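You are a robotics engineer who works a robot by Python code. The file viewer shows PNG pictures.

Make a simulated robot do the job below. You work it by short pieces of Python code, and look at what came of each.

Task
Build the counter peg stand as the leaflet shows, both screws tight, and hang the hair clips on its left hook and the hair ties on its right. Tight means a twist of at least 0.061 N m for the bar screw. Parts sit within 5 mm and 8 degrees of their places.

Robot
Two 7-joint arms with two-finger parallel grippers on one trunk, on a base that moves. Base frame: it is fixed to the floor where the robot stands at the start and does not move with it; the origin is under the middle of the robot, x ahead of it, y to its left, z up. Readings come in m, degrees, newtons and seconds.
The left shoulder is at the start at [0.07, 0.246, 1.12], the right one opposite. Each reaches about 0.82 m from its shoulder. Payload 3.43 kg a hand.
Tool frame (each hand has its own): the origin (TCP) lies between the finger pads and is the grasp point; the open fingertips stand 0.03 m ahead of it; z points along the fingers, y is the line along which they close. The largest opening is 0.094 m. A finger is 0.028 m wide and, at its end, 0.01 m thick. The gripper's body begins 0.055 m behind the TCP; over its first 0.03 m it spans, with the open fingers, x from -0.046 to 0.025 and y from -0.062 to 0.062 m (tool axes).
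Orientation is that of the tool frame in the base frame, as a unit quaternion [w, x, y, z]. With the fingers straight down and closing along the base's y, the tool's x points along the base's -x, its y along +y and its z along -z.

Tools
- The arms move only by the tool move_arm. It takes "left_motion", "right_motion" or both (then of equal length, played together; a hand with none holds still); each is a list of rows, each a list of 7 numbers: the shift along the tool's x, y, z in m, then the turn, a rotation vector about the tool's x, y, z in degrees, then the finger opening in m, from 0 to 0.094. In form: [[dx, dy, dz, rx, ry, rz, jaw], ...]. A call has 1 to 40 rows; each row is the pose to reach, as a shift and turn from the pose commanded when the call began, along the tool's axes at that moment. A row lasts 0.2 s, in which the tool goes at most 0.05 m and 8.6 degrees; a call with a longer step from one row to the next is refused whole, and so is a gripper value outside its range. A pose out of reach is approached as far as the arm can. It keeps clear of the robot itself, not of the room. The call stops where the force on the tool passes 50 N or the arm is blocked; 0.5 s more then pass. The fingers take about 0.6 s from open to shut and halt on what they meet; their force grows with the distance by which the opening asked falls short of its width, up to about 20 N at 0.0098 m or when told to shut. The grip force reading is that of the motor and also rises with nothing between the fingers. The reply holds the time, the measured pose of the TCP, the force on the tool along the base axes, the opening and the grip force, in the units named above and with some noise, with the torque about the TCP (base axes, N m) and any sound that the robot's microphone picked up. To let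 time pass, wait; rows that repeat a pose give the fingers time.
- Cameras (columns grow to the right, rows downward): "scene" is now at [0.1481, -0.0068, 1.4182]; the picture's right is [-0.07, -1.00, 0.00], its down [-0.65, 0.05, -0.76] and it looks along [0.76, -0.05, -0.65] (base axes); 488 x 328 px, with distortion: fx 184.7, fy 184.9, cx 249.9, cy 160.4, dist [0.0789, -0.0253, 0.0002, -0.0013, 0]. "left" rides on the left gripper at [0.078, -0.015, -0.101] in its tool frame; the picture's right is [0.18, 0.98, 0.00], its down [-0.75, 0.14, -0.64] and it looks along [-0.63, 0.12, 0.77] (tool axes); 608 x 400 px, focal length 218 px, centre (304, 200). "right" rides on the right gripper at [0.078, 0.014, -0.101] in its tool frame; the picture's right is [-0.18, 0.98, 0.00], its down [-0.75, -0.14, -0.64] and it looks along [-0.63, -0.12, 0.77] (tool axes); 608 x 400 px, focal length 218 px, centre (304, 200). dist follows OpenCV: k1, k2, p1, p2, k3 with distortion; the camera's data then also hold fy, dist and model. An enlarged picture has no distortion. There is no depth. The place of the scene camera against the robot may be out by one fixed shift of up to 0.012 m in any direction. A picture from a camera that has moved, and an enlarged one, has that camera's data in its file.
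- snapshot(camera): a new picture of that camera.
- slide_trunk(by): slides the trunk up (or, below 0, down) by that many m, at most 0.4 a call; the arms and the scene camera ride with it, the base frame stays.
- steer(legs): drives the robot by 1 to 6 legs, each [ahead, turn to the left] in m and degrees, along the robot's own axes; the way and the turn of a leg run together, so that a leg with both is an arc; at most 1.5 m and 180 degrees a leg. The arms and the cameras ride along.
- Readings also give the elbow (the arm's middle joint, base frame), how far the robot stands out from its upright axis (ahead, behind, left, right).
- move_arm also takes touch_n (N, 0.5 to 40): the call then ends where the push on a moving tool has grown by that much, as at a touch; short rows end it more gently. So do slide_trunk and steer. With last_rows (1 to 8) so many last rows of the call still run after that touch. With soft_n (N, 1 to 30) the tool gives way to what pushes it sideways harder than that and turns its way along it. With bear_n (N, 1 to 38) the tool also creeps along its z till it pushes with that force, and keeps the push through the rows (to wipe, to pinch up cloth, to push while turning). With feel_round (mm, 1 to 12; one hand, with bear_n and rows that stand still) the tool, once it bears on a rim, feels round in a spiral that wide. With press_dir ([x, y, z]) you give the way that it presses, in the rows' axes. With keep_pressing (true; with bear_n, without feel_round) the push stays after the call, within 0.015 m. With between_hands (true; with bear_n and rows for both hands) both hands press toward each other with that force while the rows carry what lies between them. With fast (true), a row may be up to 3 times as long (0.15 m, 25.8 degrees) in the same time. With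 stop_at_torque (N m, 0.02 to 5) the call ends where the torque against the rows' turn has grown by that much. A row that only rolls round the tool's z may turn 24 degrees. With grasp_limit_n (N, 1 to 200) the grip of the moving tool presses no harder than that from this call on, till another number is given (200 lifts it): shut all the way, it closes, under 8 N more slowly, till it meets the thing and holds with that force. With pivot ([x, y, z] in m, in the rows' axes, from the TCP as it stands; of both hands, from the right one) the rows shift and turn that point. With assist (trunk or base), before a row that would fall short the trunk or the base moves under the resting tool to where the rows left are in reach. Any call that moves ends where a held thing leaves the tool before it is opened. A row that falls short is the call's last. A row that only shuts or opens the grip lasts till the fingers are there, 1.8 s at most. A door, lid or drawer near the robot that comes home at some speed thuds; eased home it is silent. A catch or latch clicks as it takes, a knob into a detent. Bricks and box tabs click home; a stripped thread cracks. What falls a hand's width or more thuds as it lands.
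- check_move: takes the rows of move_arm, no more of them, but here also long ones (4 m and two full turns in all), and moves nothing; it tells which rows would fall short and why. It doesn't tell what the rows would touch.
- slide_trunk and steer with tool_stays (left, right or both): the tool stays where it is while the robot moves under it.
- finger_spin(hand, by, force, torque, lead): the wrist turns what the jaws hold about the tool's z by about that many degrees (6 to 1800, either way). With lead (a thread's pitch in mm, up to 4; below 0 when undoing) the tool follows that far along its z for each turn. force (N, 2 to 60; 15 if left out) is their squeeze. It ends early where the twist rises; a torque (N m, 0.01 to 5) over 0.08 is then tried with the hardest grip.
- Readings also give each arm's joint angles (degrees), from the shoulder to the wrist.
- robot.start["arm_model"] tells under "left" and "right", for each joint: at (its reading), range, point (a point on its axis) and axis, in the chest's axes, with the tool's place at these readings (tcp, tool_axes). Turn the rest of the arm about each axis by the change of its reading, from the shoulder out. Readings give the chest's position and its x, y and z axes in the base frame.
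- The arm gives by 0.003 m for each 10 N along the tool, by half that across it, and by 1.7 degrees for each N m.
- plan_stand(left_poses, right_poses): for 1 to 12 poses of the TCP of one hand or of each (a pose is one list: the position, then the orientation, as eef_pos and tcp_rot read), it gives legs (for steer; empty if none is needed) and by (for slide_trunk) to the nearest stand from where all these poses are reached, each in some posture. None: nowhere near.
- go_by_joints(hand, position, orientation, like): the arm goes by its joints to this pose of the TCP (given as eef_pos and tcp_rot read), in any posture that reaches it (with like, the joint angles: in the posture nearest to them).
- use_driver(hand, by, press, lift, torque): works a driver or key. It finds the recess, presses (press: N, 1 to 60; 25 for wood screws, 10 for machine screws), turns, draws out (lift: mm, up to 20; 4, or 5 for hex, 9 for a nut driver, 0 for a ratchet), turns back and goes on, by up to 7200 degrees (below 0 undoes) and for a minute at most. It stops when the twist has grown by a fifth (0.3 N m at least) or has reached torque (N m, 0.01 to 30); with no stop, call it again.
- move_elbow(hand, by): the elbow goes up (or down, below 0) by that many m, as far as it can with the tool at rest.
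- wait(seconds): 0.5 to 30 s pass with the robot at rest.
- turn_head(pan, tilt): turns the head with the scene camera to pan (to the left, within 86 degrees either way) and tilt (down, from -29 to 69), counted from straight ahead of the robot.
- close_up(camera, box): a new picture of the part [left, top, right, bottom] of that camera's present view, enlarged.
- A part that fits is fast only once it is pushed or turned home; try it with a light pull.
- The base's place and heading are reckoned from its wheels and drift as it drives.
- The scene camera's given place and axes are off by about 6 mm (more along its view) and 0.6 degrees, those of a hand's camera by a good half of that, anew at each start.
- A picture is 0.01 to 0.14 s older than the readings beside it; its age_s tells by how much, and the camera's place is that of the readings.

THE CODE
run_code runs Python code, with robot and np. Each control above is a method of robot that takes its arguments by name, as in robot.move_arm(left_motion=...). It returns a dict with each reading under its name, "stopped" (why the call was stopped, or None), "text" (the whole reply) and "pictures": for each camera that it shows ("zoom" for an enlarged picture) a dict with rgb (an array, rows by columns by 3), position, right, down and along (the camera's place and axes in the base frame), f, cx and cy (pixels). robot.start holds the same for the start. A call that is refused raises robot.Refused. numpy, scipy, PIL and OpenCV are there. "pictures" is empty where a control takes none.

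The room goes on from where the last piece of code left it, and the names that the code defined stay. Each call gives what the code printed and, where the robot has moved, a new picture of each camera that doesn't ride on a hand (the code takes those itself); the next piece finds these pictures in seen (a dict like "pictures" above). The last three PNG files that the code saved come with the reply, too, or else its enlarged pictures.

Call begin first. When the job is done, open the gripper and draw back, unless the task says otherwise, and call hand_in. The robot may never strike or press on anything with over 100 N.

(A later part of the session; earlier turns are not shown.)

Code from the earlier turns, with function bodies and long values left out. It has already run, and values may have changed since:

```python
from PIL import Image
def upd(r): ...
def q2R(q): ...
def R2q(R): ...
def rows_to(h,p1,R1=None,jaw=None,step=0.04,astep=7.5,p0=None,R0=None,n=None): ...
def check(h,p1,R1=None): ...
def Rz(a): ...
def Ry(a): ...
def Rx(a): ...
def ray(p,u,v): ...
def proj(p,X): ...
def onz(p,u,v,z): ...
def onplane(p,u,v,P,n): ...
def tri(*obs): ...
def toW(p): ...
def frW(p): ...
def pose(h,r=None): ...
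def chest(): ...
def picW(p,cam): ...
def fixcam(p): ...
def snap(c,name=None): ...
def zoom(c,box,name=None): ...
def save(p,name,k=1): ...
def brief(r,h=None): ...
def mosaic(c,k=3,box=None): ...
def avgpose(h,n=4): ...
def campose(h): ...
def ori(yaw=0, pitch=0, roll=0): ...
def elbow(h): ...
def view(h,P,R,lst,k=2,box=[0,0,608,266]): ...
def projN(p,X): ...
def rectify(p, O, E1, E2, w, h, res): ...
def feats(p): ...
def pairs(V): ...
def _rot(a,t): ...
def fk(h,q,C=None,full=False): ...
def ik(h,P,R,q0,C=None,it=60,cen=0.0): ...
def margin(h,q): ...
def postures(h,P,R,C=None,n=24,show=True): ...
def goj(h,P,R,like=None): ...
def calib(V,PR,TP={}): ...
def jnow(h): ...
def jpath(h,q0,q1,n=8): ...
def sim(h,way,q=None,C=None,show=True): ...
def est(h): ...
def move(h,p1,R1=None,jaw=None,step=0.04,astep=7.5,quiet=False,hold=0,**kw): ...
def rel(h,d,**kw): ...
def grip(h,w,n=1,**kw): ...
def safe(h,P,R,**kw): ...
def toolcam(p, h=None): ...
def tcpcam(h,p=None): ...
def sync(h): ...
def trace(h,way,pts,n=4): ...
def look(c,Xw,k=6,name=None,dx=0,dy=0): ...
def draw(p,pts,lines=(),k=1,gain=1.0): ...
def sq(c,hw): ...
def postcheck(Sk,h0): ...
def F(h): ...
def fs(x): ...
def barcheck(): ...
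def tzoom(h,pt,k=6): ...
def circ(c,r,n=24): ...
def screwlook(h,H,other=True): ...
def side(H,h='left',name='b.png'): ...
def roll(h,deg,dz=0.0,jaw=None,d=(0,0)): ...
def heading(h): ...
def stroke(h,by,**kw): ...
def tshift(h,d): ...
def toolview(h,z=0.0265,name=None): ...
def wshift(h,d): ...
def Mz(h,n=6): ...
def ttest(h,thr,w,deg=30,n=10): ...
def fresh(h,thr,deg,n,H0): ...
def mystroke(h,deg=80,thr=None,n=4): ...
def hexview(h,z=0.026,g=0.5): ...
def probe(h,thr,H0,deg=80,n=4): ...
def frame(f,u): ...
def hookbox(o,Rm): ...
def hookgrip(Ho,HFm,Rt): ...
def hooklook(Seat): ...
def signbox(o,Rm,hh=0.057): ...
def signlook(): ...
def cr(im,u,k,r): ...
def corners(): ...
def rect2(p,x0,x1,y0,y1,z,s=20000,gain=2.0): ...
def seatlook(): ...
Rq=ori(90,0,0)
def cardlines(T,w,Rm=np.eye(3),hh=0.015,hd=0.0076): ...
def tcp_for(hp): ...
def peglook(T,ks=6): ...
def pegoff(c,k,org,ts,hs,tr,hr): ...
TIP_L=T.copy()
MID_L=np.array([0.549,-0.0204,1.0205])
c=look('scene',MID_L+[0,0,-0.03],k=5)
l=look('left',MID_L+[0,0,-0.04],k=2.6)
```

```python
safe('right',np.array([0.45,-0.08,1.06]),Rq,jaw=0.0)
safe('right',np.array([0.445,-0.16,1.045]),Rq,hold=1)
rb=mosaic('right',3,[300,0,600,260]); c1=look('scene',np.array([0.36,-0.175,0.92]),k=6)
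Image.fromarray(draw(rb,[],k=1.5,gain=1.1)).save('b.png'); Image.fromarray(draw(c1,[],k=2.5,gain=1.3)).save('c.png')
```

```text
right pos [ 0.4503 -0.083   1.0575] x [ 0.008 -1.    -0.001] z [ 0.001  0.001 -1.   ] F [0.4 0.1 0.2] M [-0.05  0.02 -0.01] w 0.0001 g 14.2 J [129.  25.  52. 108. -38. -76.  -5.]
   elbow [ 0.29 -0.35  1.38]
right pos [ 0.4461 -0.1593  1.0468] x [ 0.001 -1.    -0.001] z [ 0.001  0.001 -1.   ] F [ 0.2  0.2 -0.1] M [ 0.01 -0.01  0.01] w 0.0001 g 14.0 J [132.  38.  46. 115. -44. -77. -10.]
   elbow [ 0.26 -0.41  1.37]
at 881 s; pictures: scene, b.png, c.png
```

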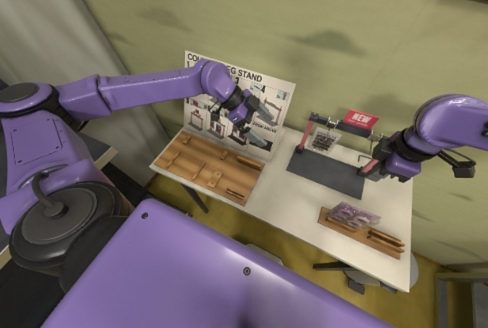

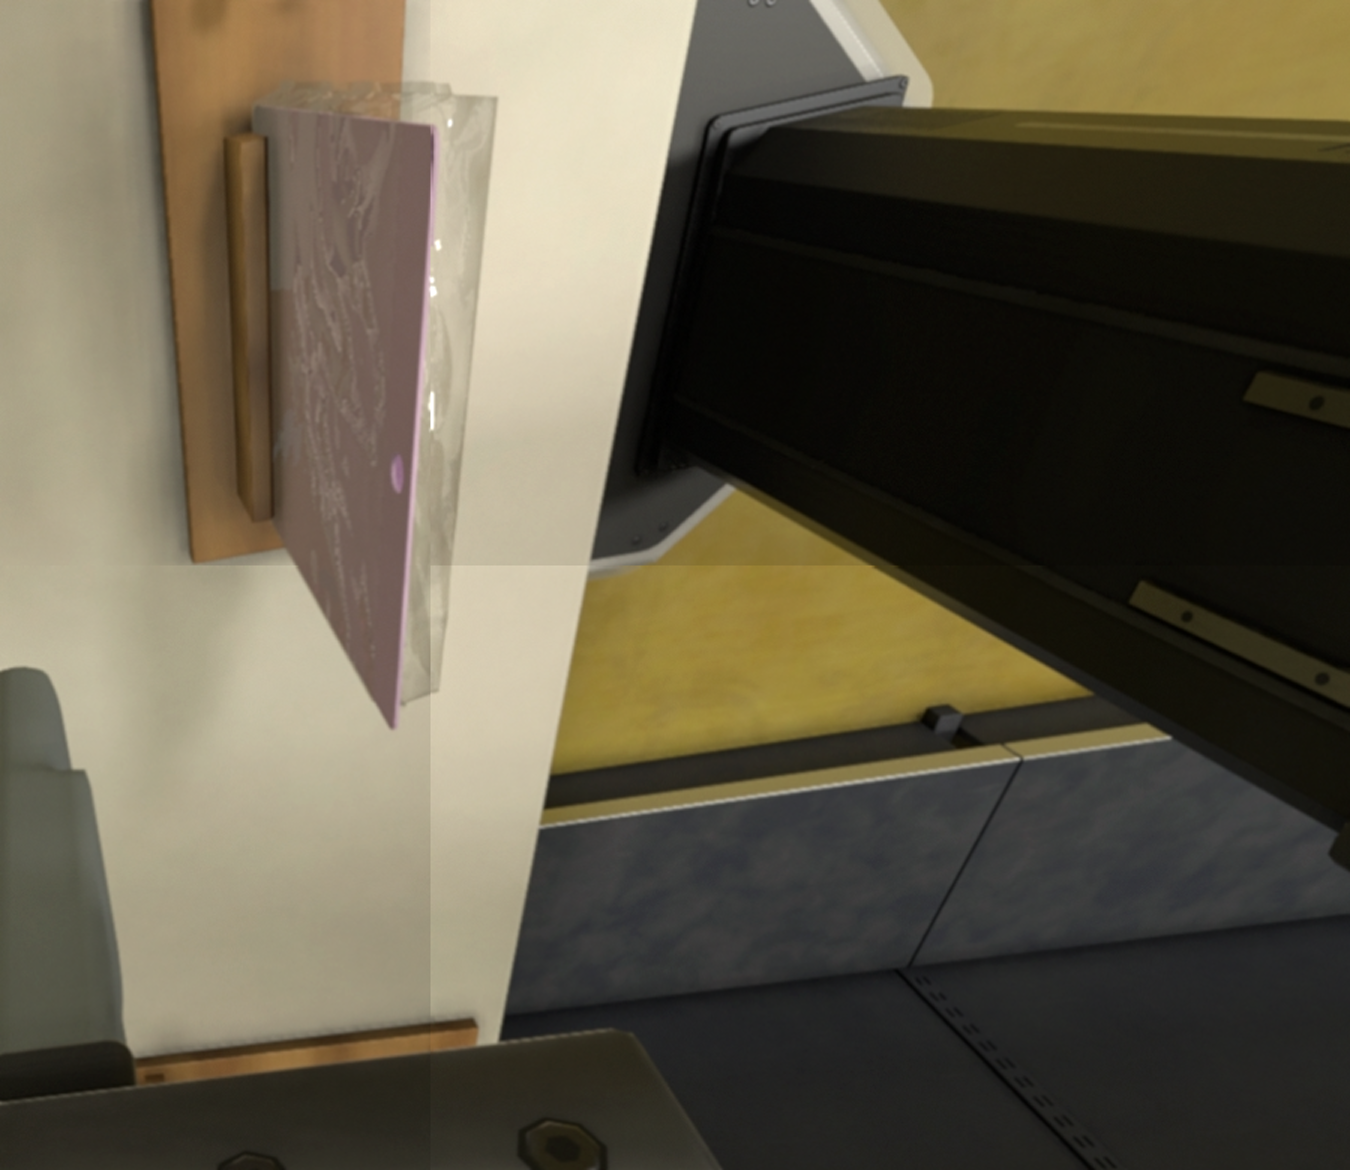

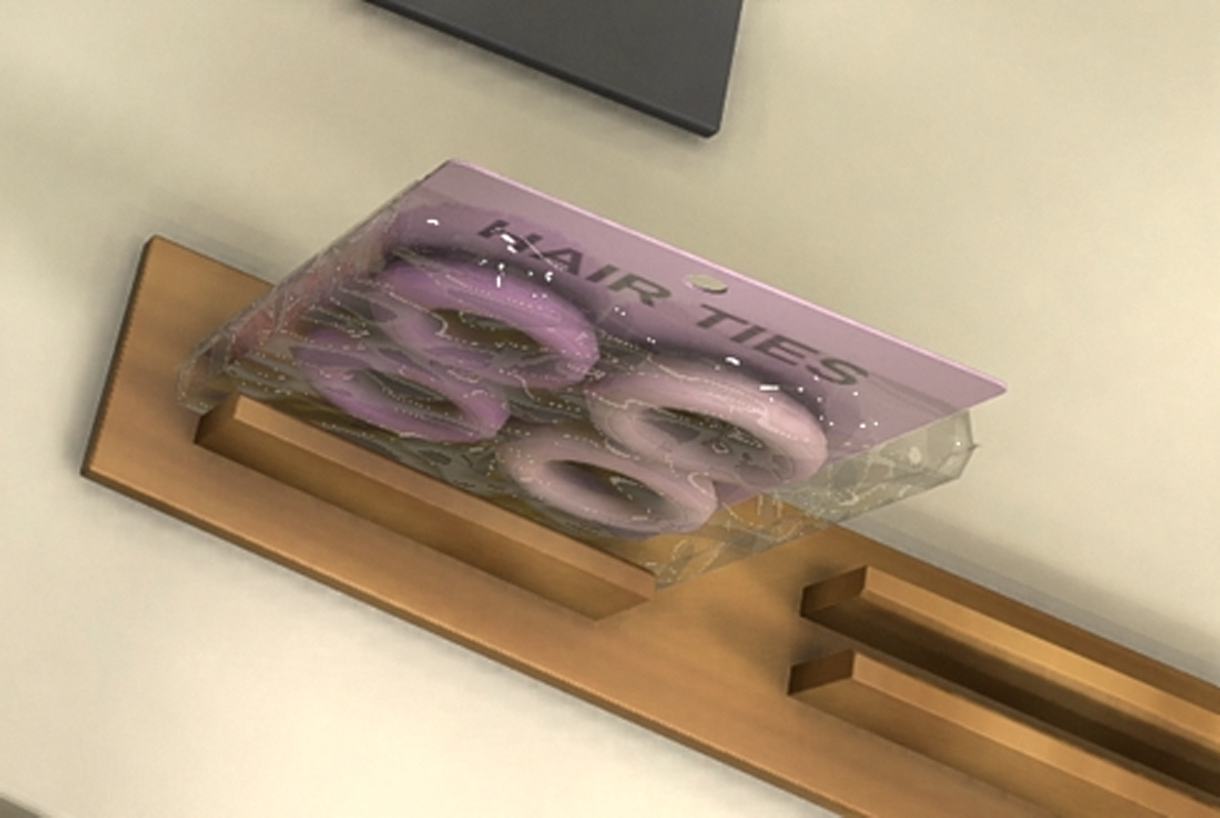

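```python
A,e=tri((c1,451/2.5,157/2.5),(rb,395/1.5,731/1.5)); print('+Y',A,e)
B,e=tri((c1,1010/2.5,386/2.5),(rb,434/1.5,123/1.5)); print('-Y',B,e)
Hh,e=tri((c1,706/2.5,284/2.5),(rb,397/1.5,474/1.5)); print('hole',Hh,e)
TT=(A+B)/2; print(TT,np.linalg.norm(A-B))
im,ok=rectify(c1,[TT[0]-0.0005,-0.11,0.98],[0,-1,0],[0,0,-1],0.13,0.15,0.0002)
im2,ok=rectify(rb,[TT[0]+0.0005,-0.11,0.98],[0,-1,0],[0,0,-1],0.13,0.15,0.0002)
Image.fromarray(np.clip(np.hstack([im,im2])*1.4,0,255).astype(np.uint8)).save('b.png')
Gt=TT+[0,0.0235,0.019]
safe('right',np.array([0.39,Gt[1],1.04]),Rq,jaw=0.024)
move('right',Gt+[0,0,0.02],Rq,step=0.008,touch_n=3)
k,tc=tzoom('right',[0.02,0,0.039],k=3.5)
Image.fromarray(draw(k,[],cardlines(TT,0.1),k=2,gain=1.2)).save('a.png')
```

```text
+Y [ 0.3732 -0.1195  0.9688] [0.2 0.2]
-Y [ 0.3729 -0.2192  0.9686] [0.4 0.4]
hole [ 0.3729 -0.1692  0.9615] [1. 1.]
[ 0.3731 -0.1694  0.9687] 0.09965937240499112
right pos [ 0.392  -0.1453  1.0396] x [-0. -1. -0.] z [ 0.003  0.    -1.   ] F [-1.2  0.8  0.1] M [-0.03 -0.02 -0.05] w 0.0238 g 0.1 J [136.  39.  45. 126. -47. -72.  -2.]
   elbow [ 0.25 -0.41  1.38]
right pos [ 0.3726 -0.1429  1.0079] x [ 0.001 -1.    -0.001] z [ 0.001  0.001 -1.   ] F [-0.6 -0.4  0.1] M [-0.02 -0.    0.01] w 0.0238 g 0.1 J [133.  38.  43. 130. -54. -67.   1.]
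at 884 s; pictures: scene, b.png, a.png
```

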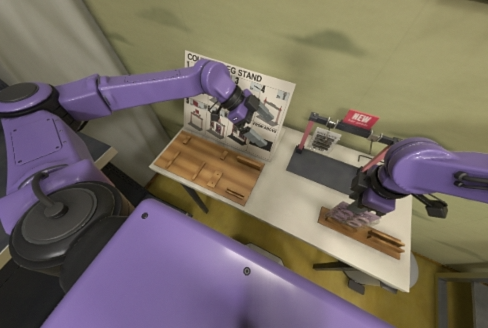

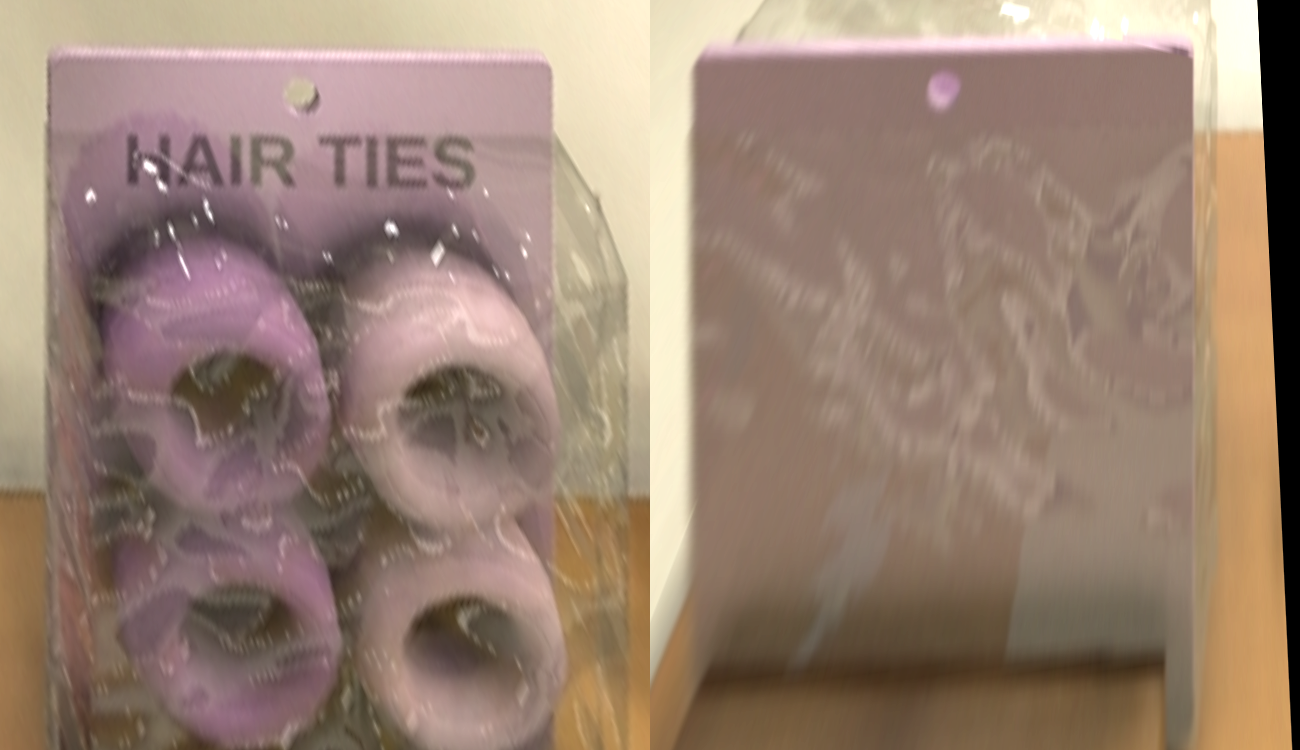

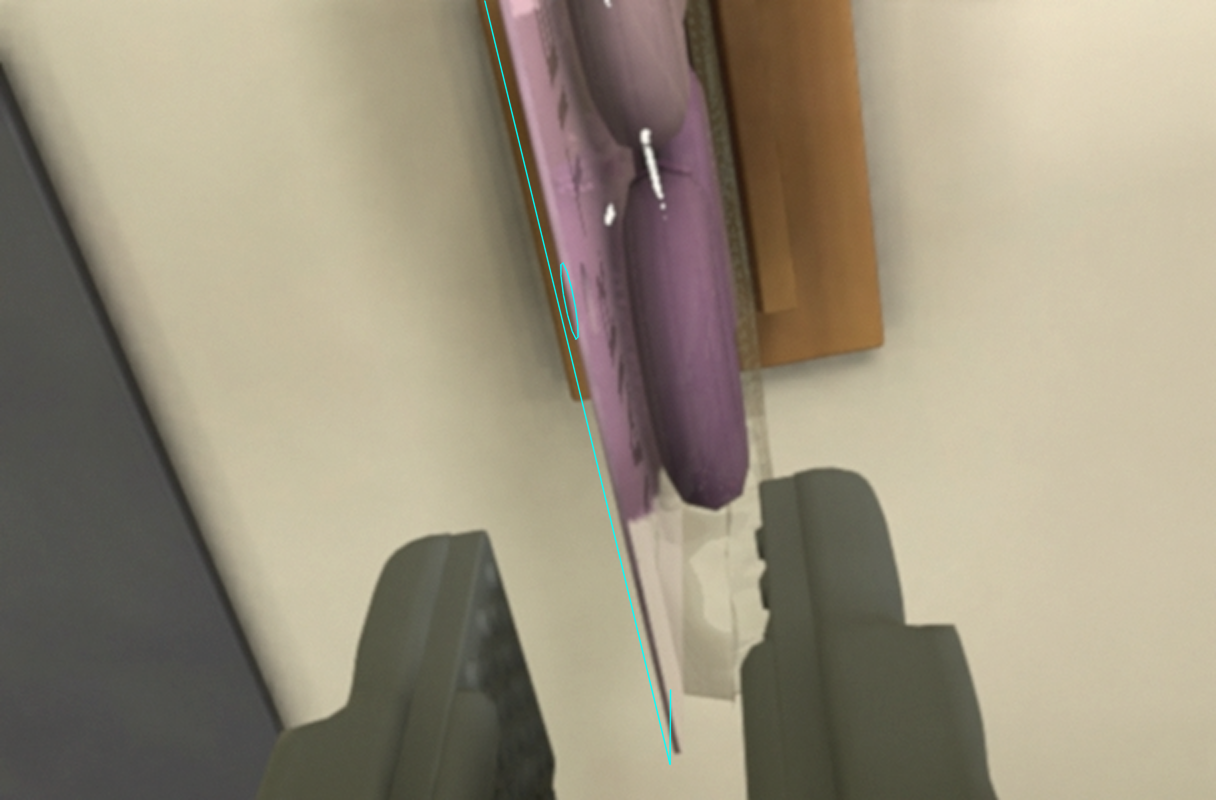

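```python
e=[onz(tc,u/2,v/2,0.039) for u,v in [(504,0),(595,400),(677,753)]]; print(np.round(e,4))
dy=np.interp(0,[e[2][0],e[1][0]],[e[2][1],e[1][1]]); dx=e[2][0]+0.050-0.0235; print(dx,dy)
P,R=est('right'); move('right',P+R@[dx,dy,0.020],R,step=0.003,touch_n=3)
k,tc=tzoom('right',[0.02,0,0.02],k=3.5)
Image.fromarray(draw(tc,[np.array([0.0235,0,0.0266])],[(np.array([-0.0265,0,0.019]),np.array([0.073,0,0.019]))],k=2,gain=1.2)).save('a.png')
```

```text
[[ 0.0541 -0.0009  0.039 ]
 [ 0.0203 -0.0011  0.039 ]
 [-0.0213 -0.0012  0.039 ]]
0.005174038332990134 -0.0011793225999412247
right pos [ 0.373  -0.1485  0.9872] x [-0.    -1.    -0.001] z [-0.001  0.001 -1.   ] F [-0.2 -0.1  0.2] M [-0.01 -0.01  0.  ] w 0.0238 g 0.1 J [131.  38.  41. 130. -58. -65.   1.]
at 886 s; pictures: scene, a.png
```

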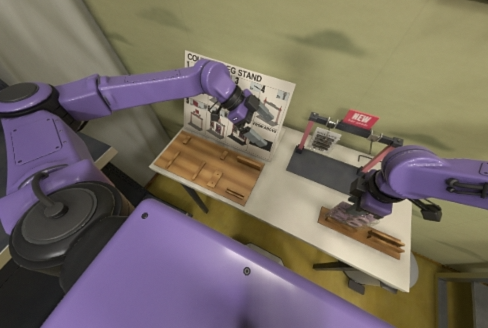

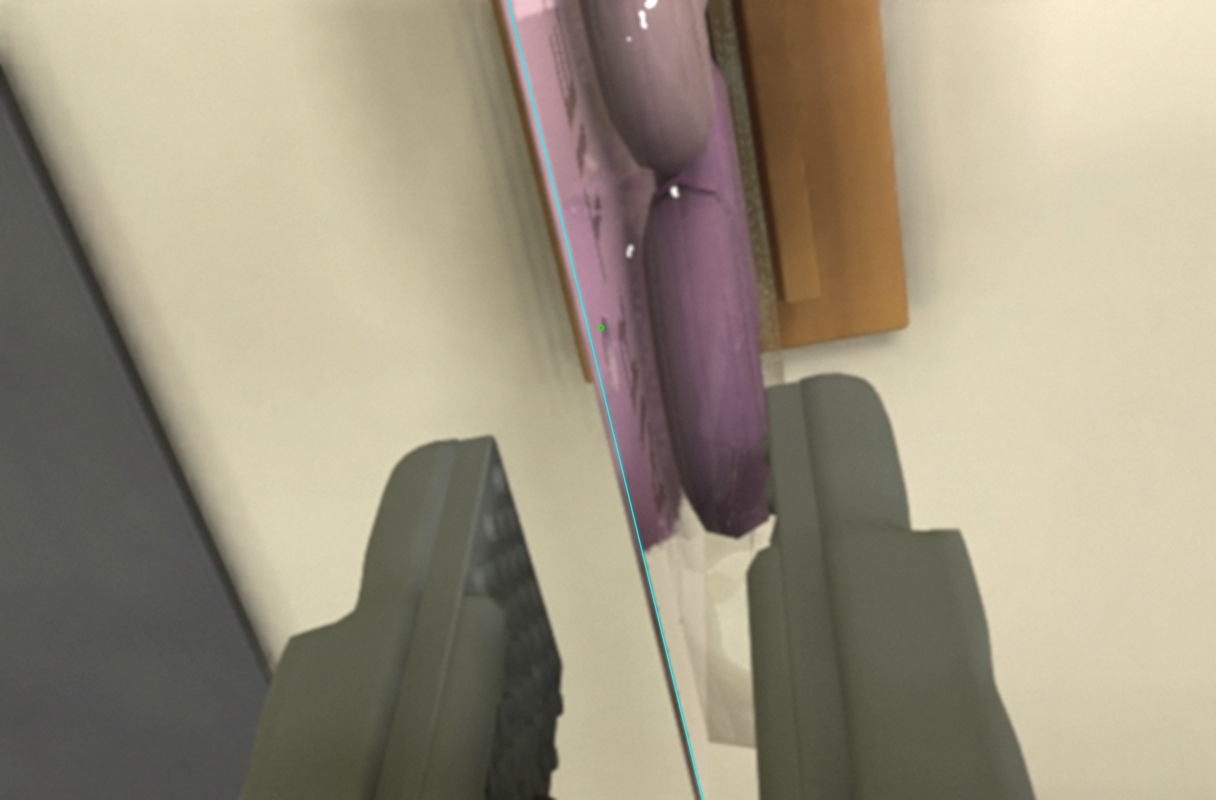

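```python
P,R=est('right'); move('right',P+[0.0002,0.002,0.0003],R,jaw=0.008,step=0.001,hold=1,quiet=True)
grip('right',0.003); grip('right',0.0,grasp_limit_n=200)
rel('right',(0,0,0.012),step=0.003,touch_n=6)
rel('right',(0,0,0.04),step=0.008)
k,tc=tzoom('right',[0.02,0,0.02],k=5); l=look('left',np.array([0.37,-0.16,0.95]),k=3)
Image.fromarray(draw(tc,[np.array([0.0232,0,0.0264])],[(np.array([-0.0265,0,0.019]),np.array([0.073,0,0.019]))],k=2,gain=1.2)).save('a.png')
Image.fromarray(draw(l,[],k=2,gain=1.3)[::-1,::-1]).save('b.png')
```

```text
right pos [ 0.3722 -0.1471  0.9884] x [-0.    -1.    -0.001] z [-0.001  0.001 -1.   ] F [-0.1  0.5 -1.1] M [ 0.   -0.02 -0.02] w 0.0022 g 0.2 J [131.  38.  41. 130. -58. -65.   1.]
right pos [ 0.3724 -0.1471  0.9884] x [-0.    -1.    -0.001] z [-0.001  0.001 -1.   ] F [0.7 0.4 0.7] M [0. 0. 0.] w 0.0001 g 20.0 J [131.  38.  41. 130. -58. -65.   1.]
right pos [ 0.3727 -0.1486  1.0008] x [-0.    -1.    -0.001] z [-0.001  0.001 -1.   ] F [ 0.2 -0.6  0. ] M [-0.01  0.01 -0.03] w 0.0001 g 19.9 J [132.  39.  42. 130. -56. -67.   1.]
right pos [ 0.3737 -0.1472  1.04  ] x [-0.    -1.    -0.003] z [-0.     0.003 -1.   ] F [ 0.2 -0.3  0.4] M [-0.02 -0.03  0.02] w 0.0001 g 20.3 J [137.  41.  45. 130. -48. -73.  -0.]
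at 892 s; pictures: scene, a.png, b.png
```

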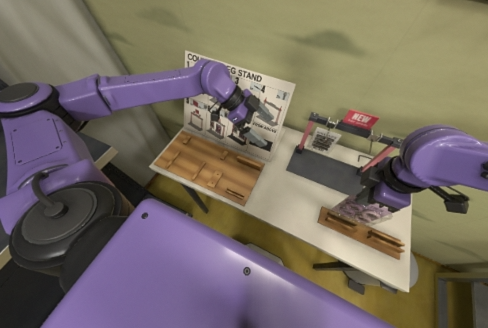

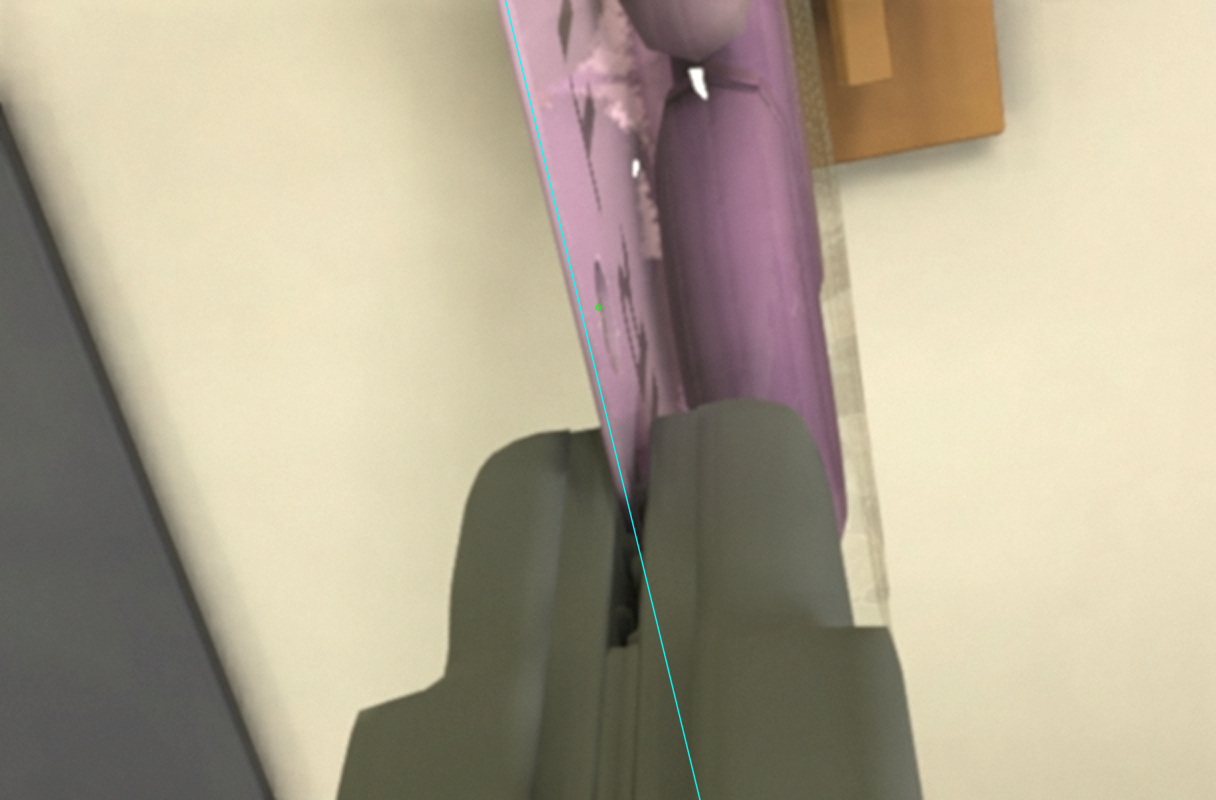

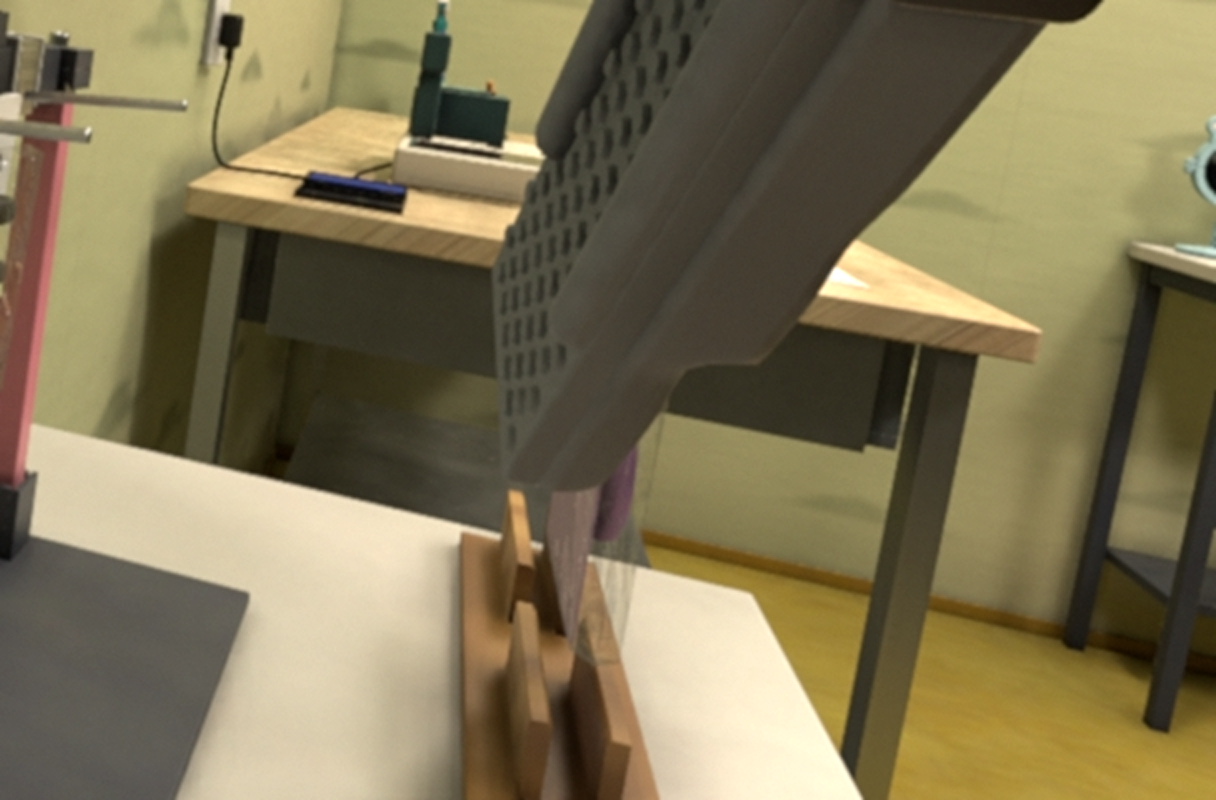

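```python
hole_t=np.array([0.0228,0,0.0264])
TIP_R=np.array([0.5183,-0.1445,1.0225])
safe('right',tcp_for(TIP_R+[-0.06,0,0]),Rq,step=0.025)
move('right',tcp_for(TIP_R+[-0.016,0,0]),Rq,step=0.005,touch_n=2)
c,l,k,tc=peglook(TIP_R)
```

```text
right pos [ 0.4574 -0.1226  1.0493] x [-0.002 -1.     0.001] z [-0.001 -0.001 -1.   ] F [-0.6  0.  -0.9] M [-0.    0.02  0.  ] w 0.0001 g 20.3 J [129.  31.  49. 110. -41. -76.  -8.]
   elbow [ 0.29 -0.38  1.37]
right pos [ 0.5023 -0.12    1.0485] x [-0.002 -1.     0.001] z [-0.001 -0.001 -1.   ] F [-0.2  0.3 -0.4] M [-0.    0.01  0.01] w 0.0001 g 19.5 J [125.  27.  50.  99. -38. -78. -14.]
hole est [ 0.5023 -0.144   1.0224] scene crop origin [1056  558]
at 895 s; pictures: scene, c.png, b.png, a.png
```

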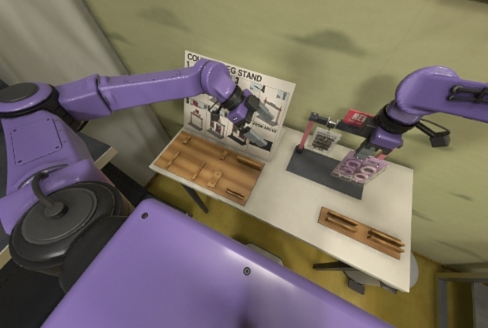

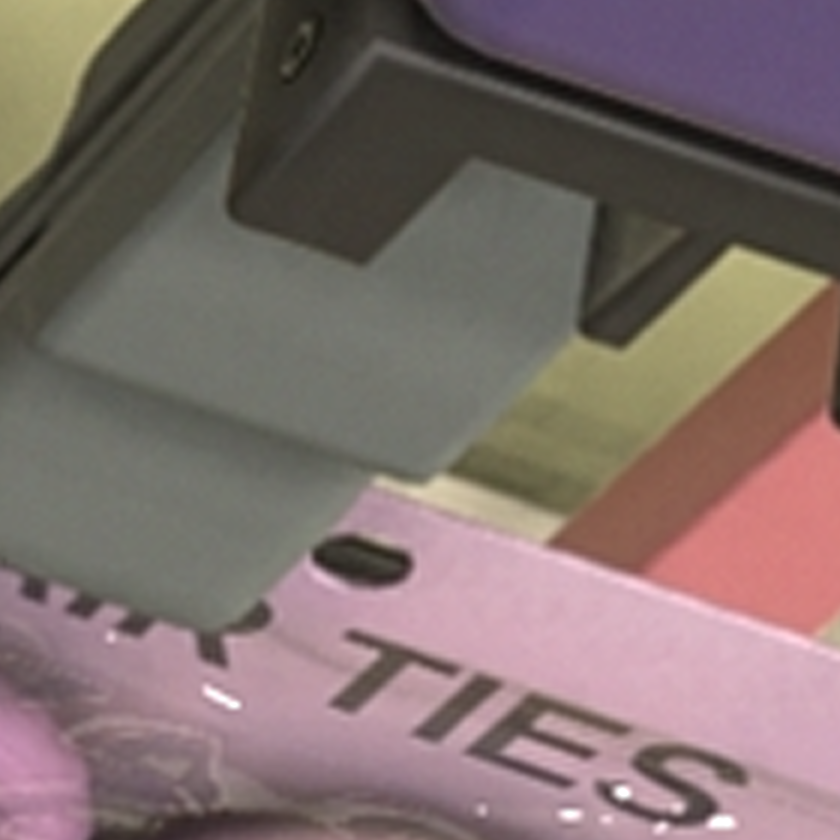

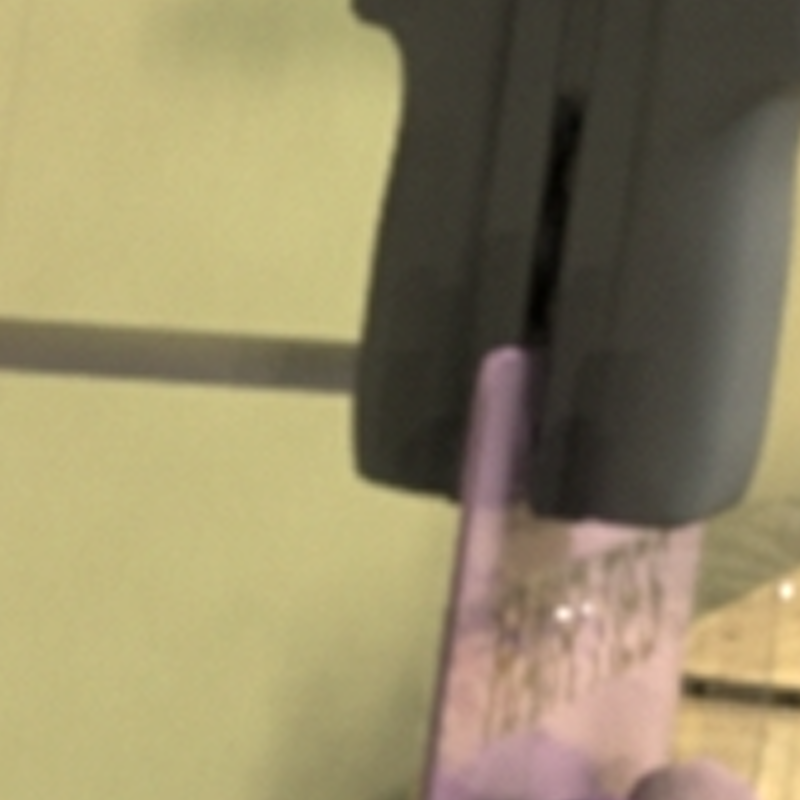

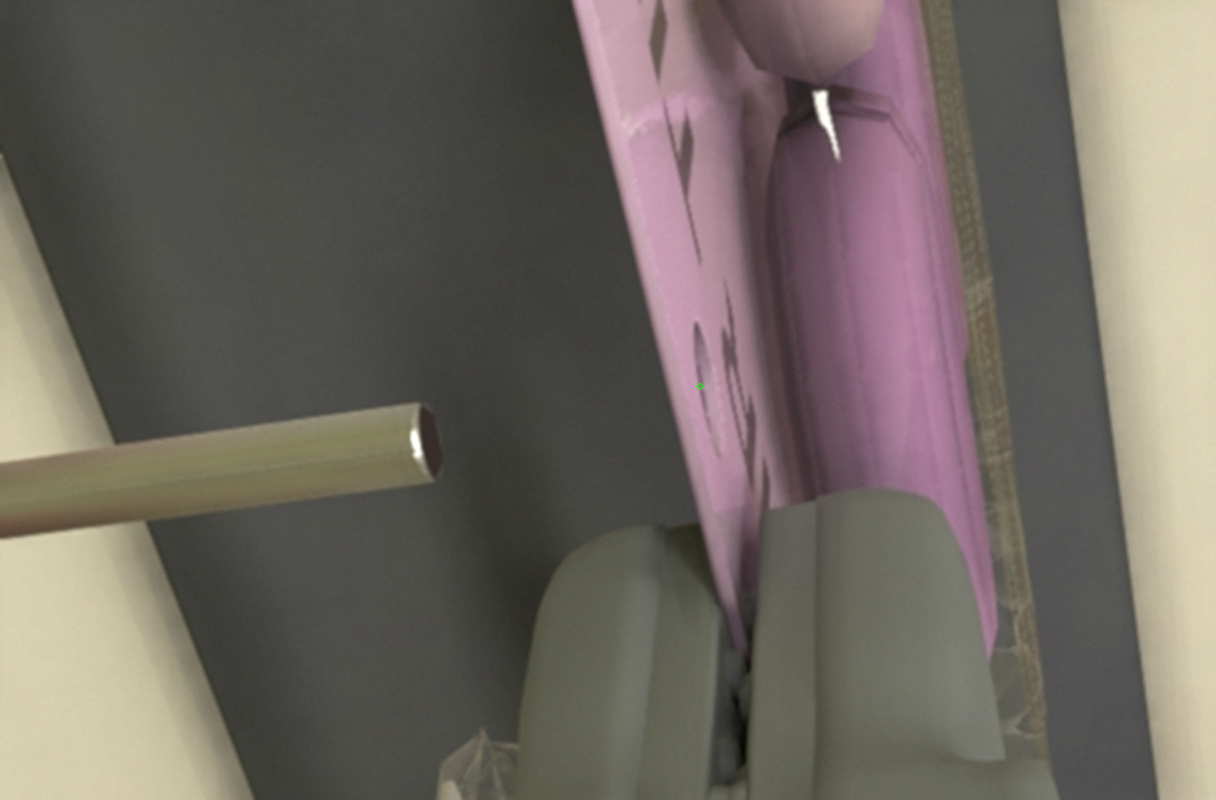

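```python
u=proj(c,np.array([0.5182,-0.144,1.0232]))*6-np.array([1056,558]); print(u)
T,H=pegoff(c,k,(1056,558),u,(363,562),(428,443),(708,390))
# left view: crop was flipped, 800 px, k=5
org=(proj(l,TIP_R)*5).astype(int)-400
def lp(u,v): return ((org[0]+800-u)/5,(org[1]+800-v)/5)
print('peg in left',onplane(l,*lp(350,366),T,np.array([0,1,0])),onplane(l,*lp(0,342),T,np.array([0,1,0])))
print('card corner in left',onplane(l,*lp(507,346),H+[0,0.05,0],np.array([0,1,0])))
print('tool frame: tip',onz(tc,428/2,443/2,0.0264),'hole',onz(tc,708/2,390/2,0.0264))
```

```text
[418.7992 414.1907]
tip [ 0.5178 -0.1431  1.0246] [0.8 0.8] hole [ 0.5037 -0.142   1.0222] [0.6 0.6] offset mm [14.1 -1.1  2.5]
peg in left [ 0.5217 -0.1431  1.0244] [ 0.5464 -0.1431  1.0224]
card corner in left [ 0.5026 -0.092   1.0307]
tool frame: tip [ 0.0224 -0.0144  0.0264] hole [0.0225 0.0003 0.0264]
at 895 s; pictures: none, as the robot has not moved
```

```python
rel('right',(0.011,-0.0007,0.0016),step=0.002,touch_n=2)
c,l,k,tc=peglook(TIP_R)
```

```text
right pos [ 0.5132 -0.1204  1.0513] x [-0.002 -1.     0.001] z [-0.001 -0.001 -1.   ] F [ 0.4  0.4 -0.1] M [ 0.02 -0.04  0.  ] w 0.0001 g 19.8 J [124.  27.  51.  96. -38. -80. -14.]
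hole est [ 0.5132 -0.1443  1.0243] scene crop origin [1055  557]
at 897 s; pictures: scene, c.png, b.png, a.png
```

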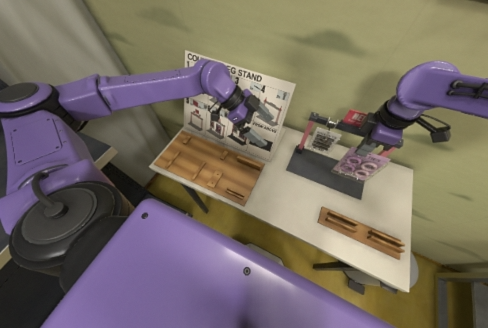

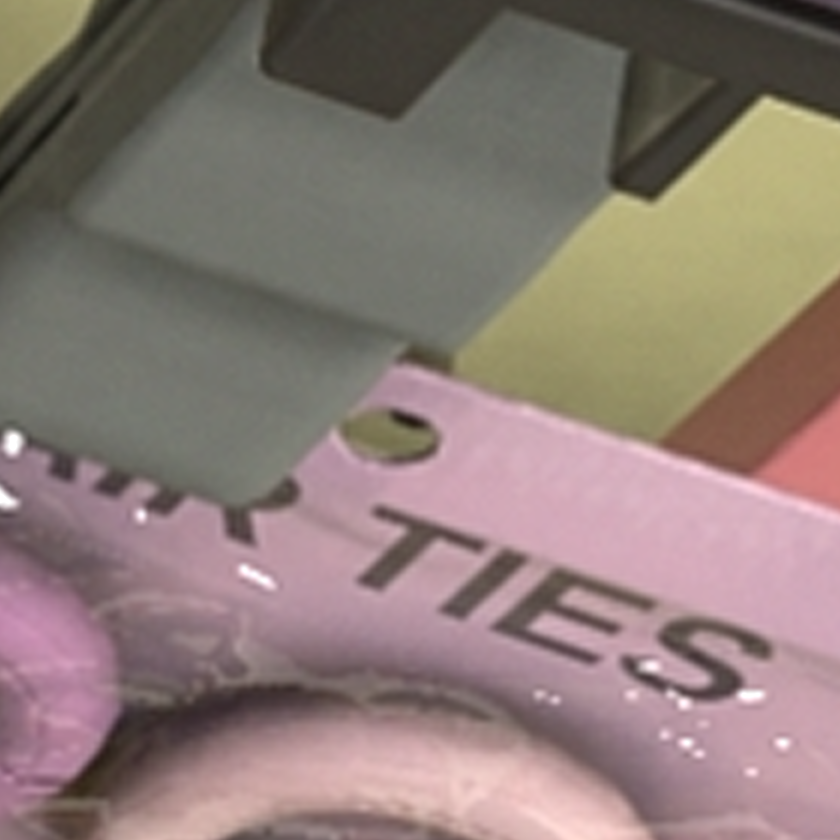

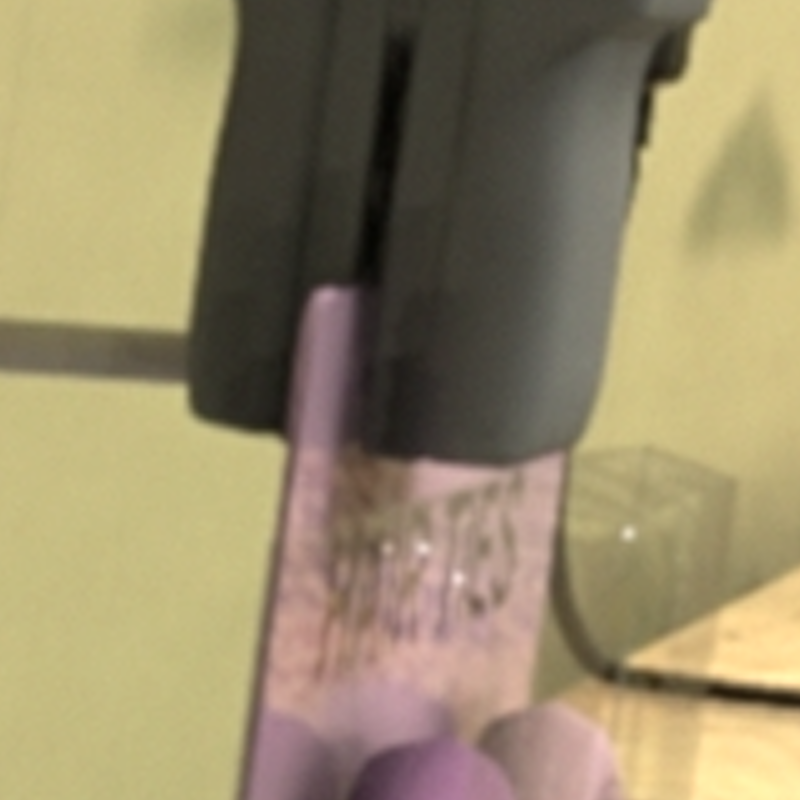

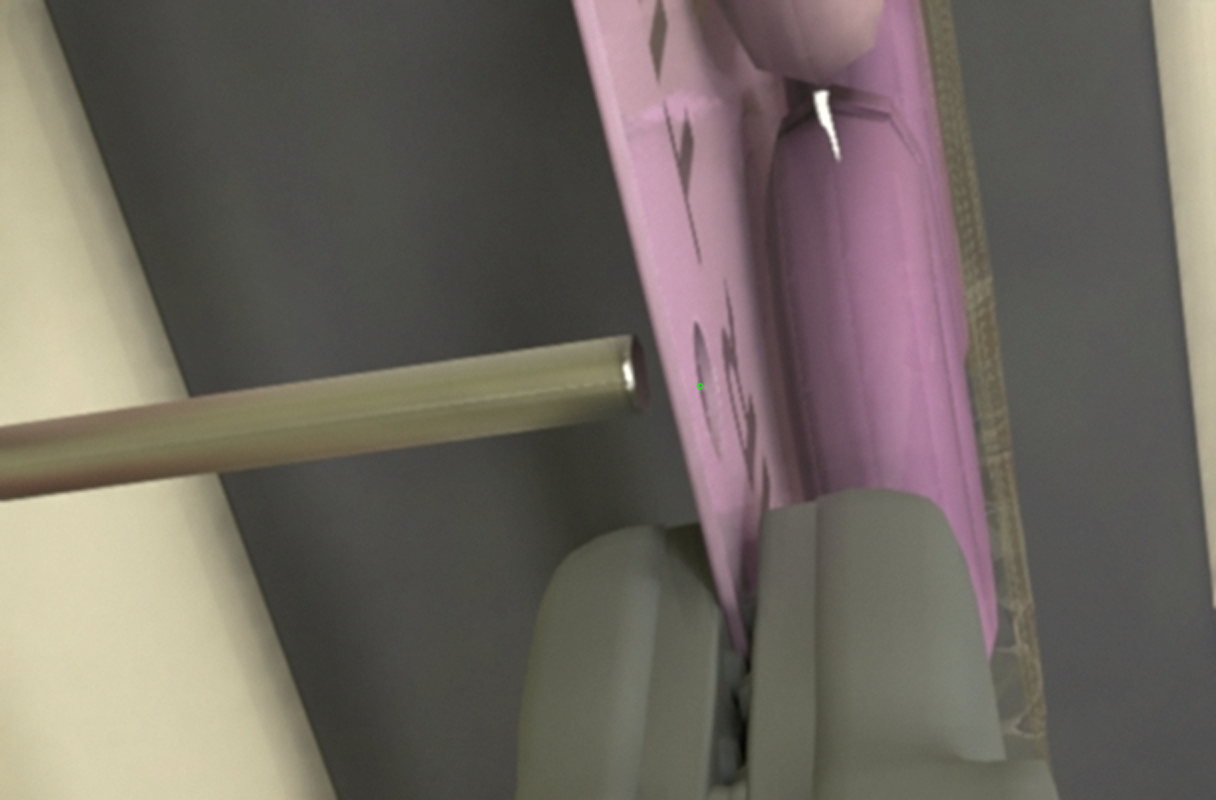

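```python
T,H=pegoff(c,k,(1055,557),(414,408),(390,436),(637,374),(708,390))
d=T-H
if abs(d[1])<0.003 and abs(d[2])<0.003:
    rel('right',(0,d[1],d[2]),step=0.001,hold=1)
    c,l,k,tc=peglook(TIP_R)
```

```text
tip [ 0.5172 -0.1424  1.0254] [0.5 0.5] hole [ 0.5138 -0.141   1.0254] [0.6 0.6] offset mm [ 3.4 -1.4 -0. ]
right pos [ 0.5146 -0.1239  1.0505] x [ 0.001 -1.     0.001] z [-0.001 -0.001 -1.   ] F [-0.5 -0.6  1. ] M [-0.01 -0.01  0.01] w 0.0001 g 20.3 J [124.  27.  51.  96. -38. -80. -14.]
hole est [ 0.5136 -0.146   1.0242] scene crop origin [1073  558]
at 898 s; pictures: scene, c.png, b.png, a.png
```

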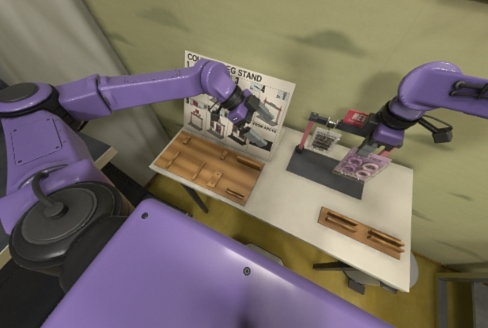

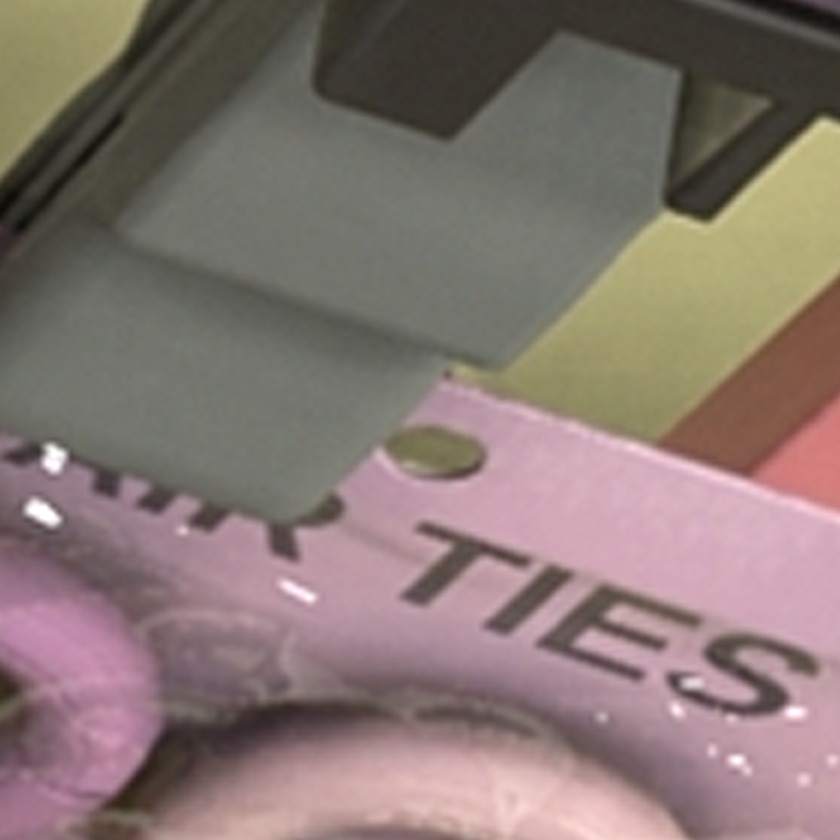

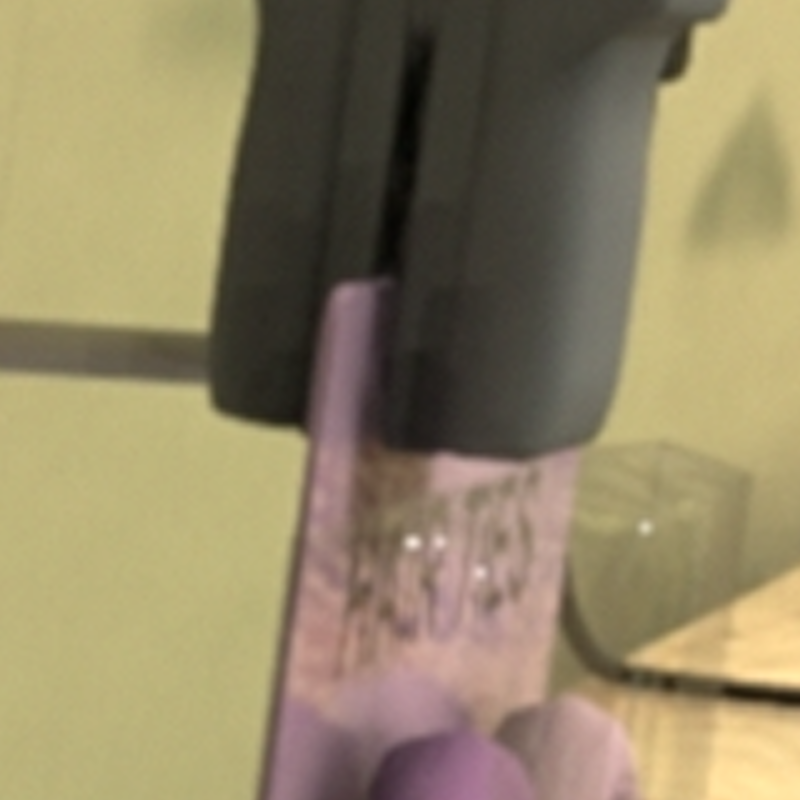

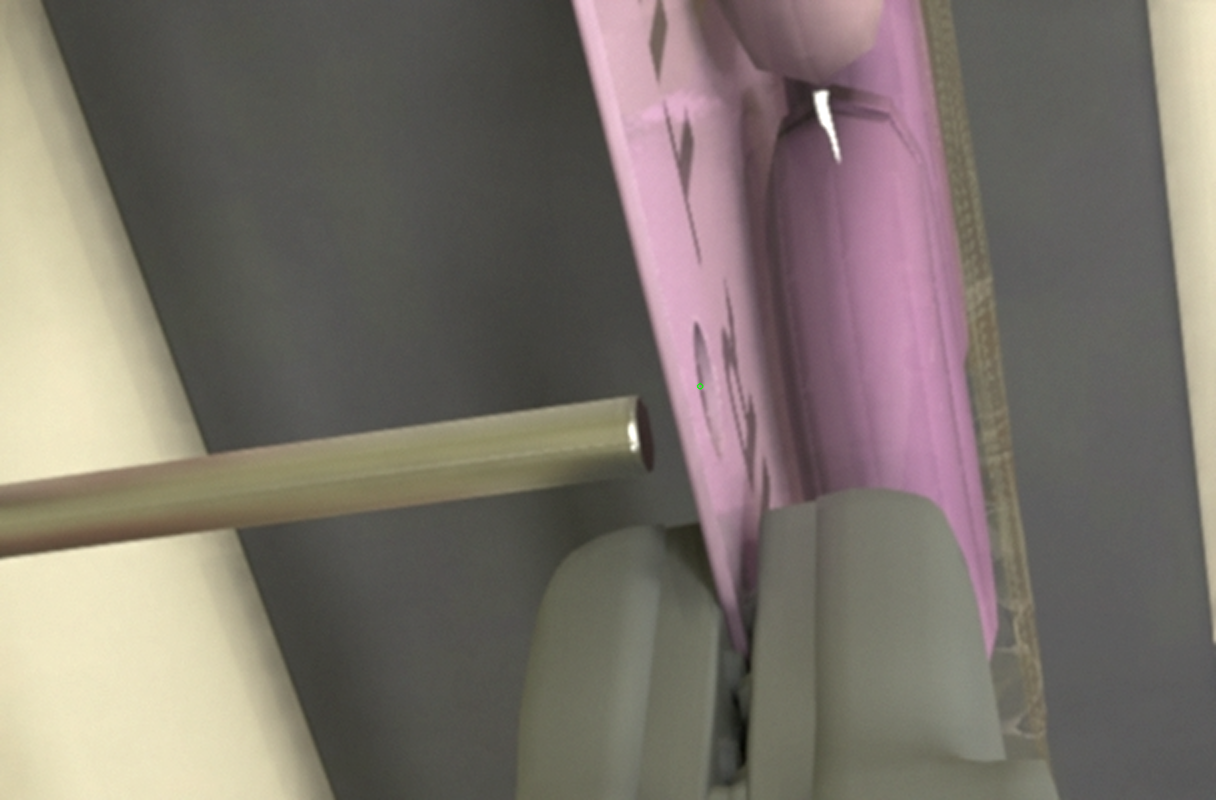

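```python
rel('right',(0,0.0015,0),step=0.001,hold=1)
c,l,k,tc=peglook(TIP_R)
```

```text
right pos [ 0.5134 -0.1216  1.051 ] x [-0.002 -1.     0.001] z [-0.001 -0.001 -1.   ] F [-0.3  0.2  0. ] M [-0.    0.01 -0.01] w 0.0001 g 19.9 J [124.  27.  51.  96. -38. -80. -14.]
hole est [ 0.5135 -0.1445  1.0243] scene crop origin [1056  557]
at 899 s; pictures: scene, c.png, b.png, a.png
```

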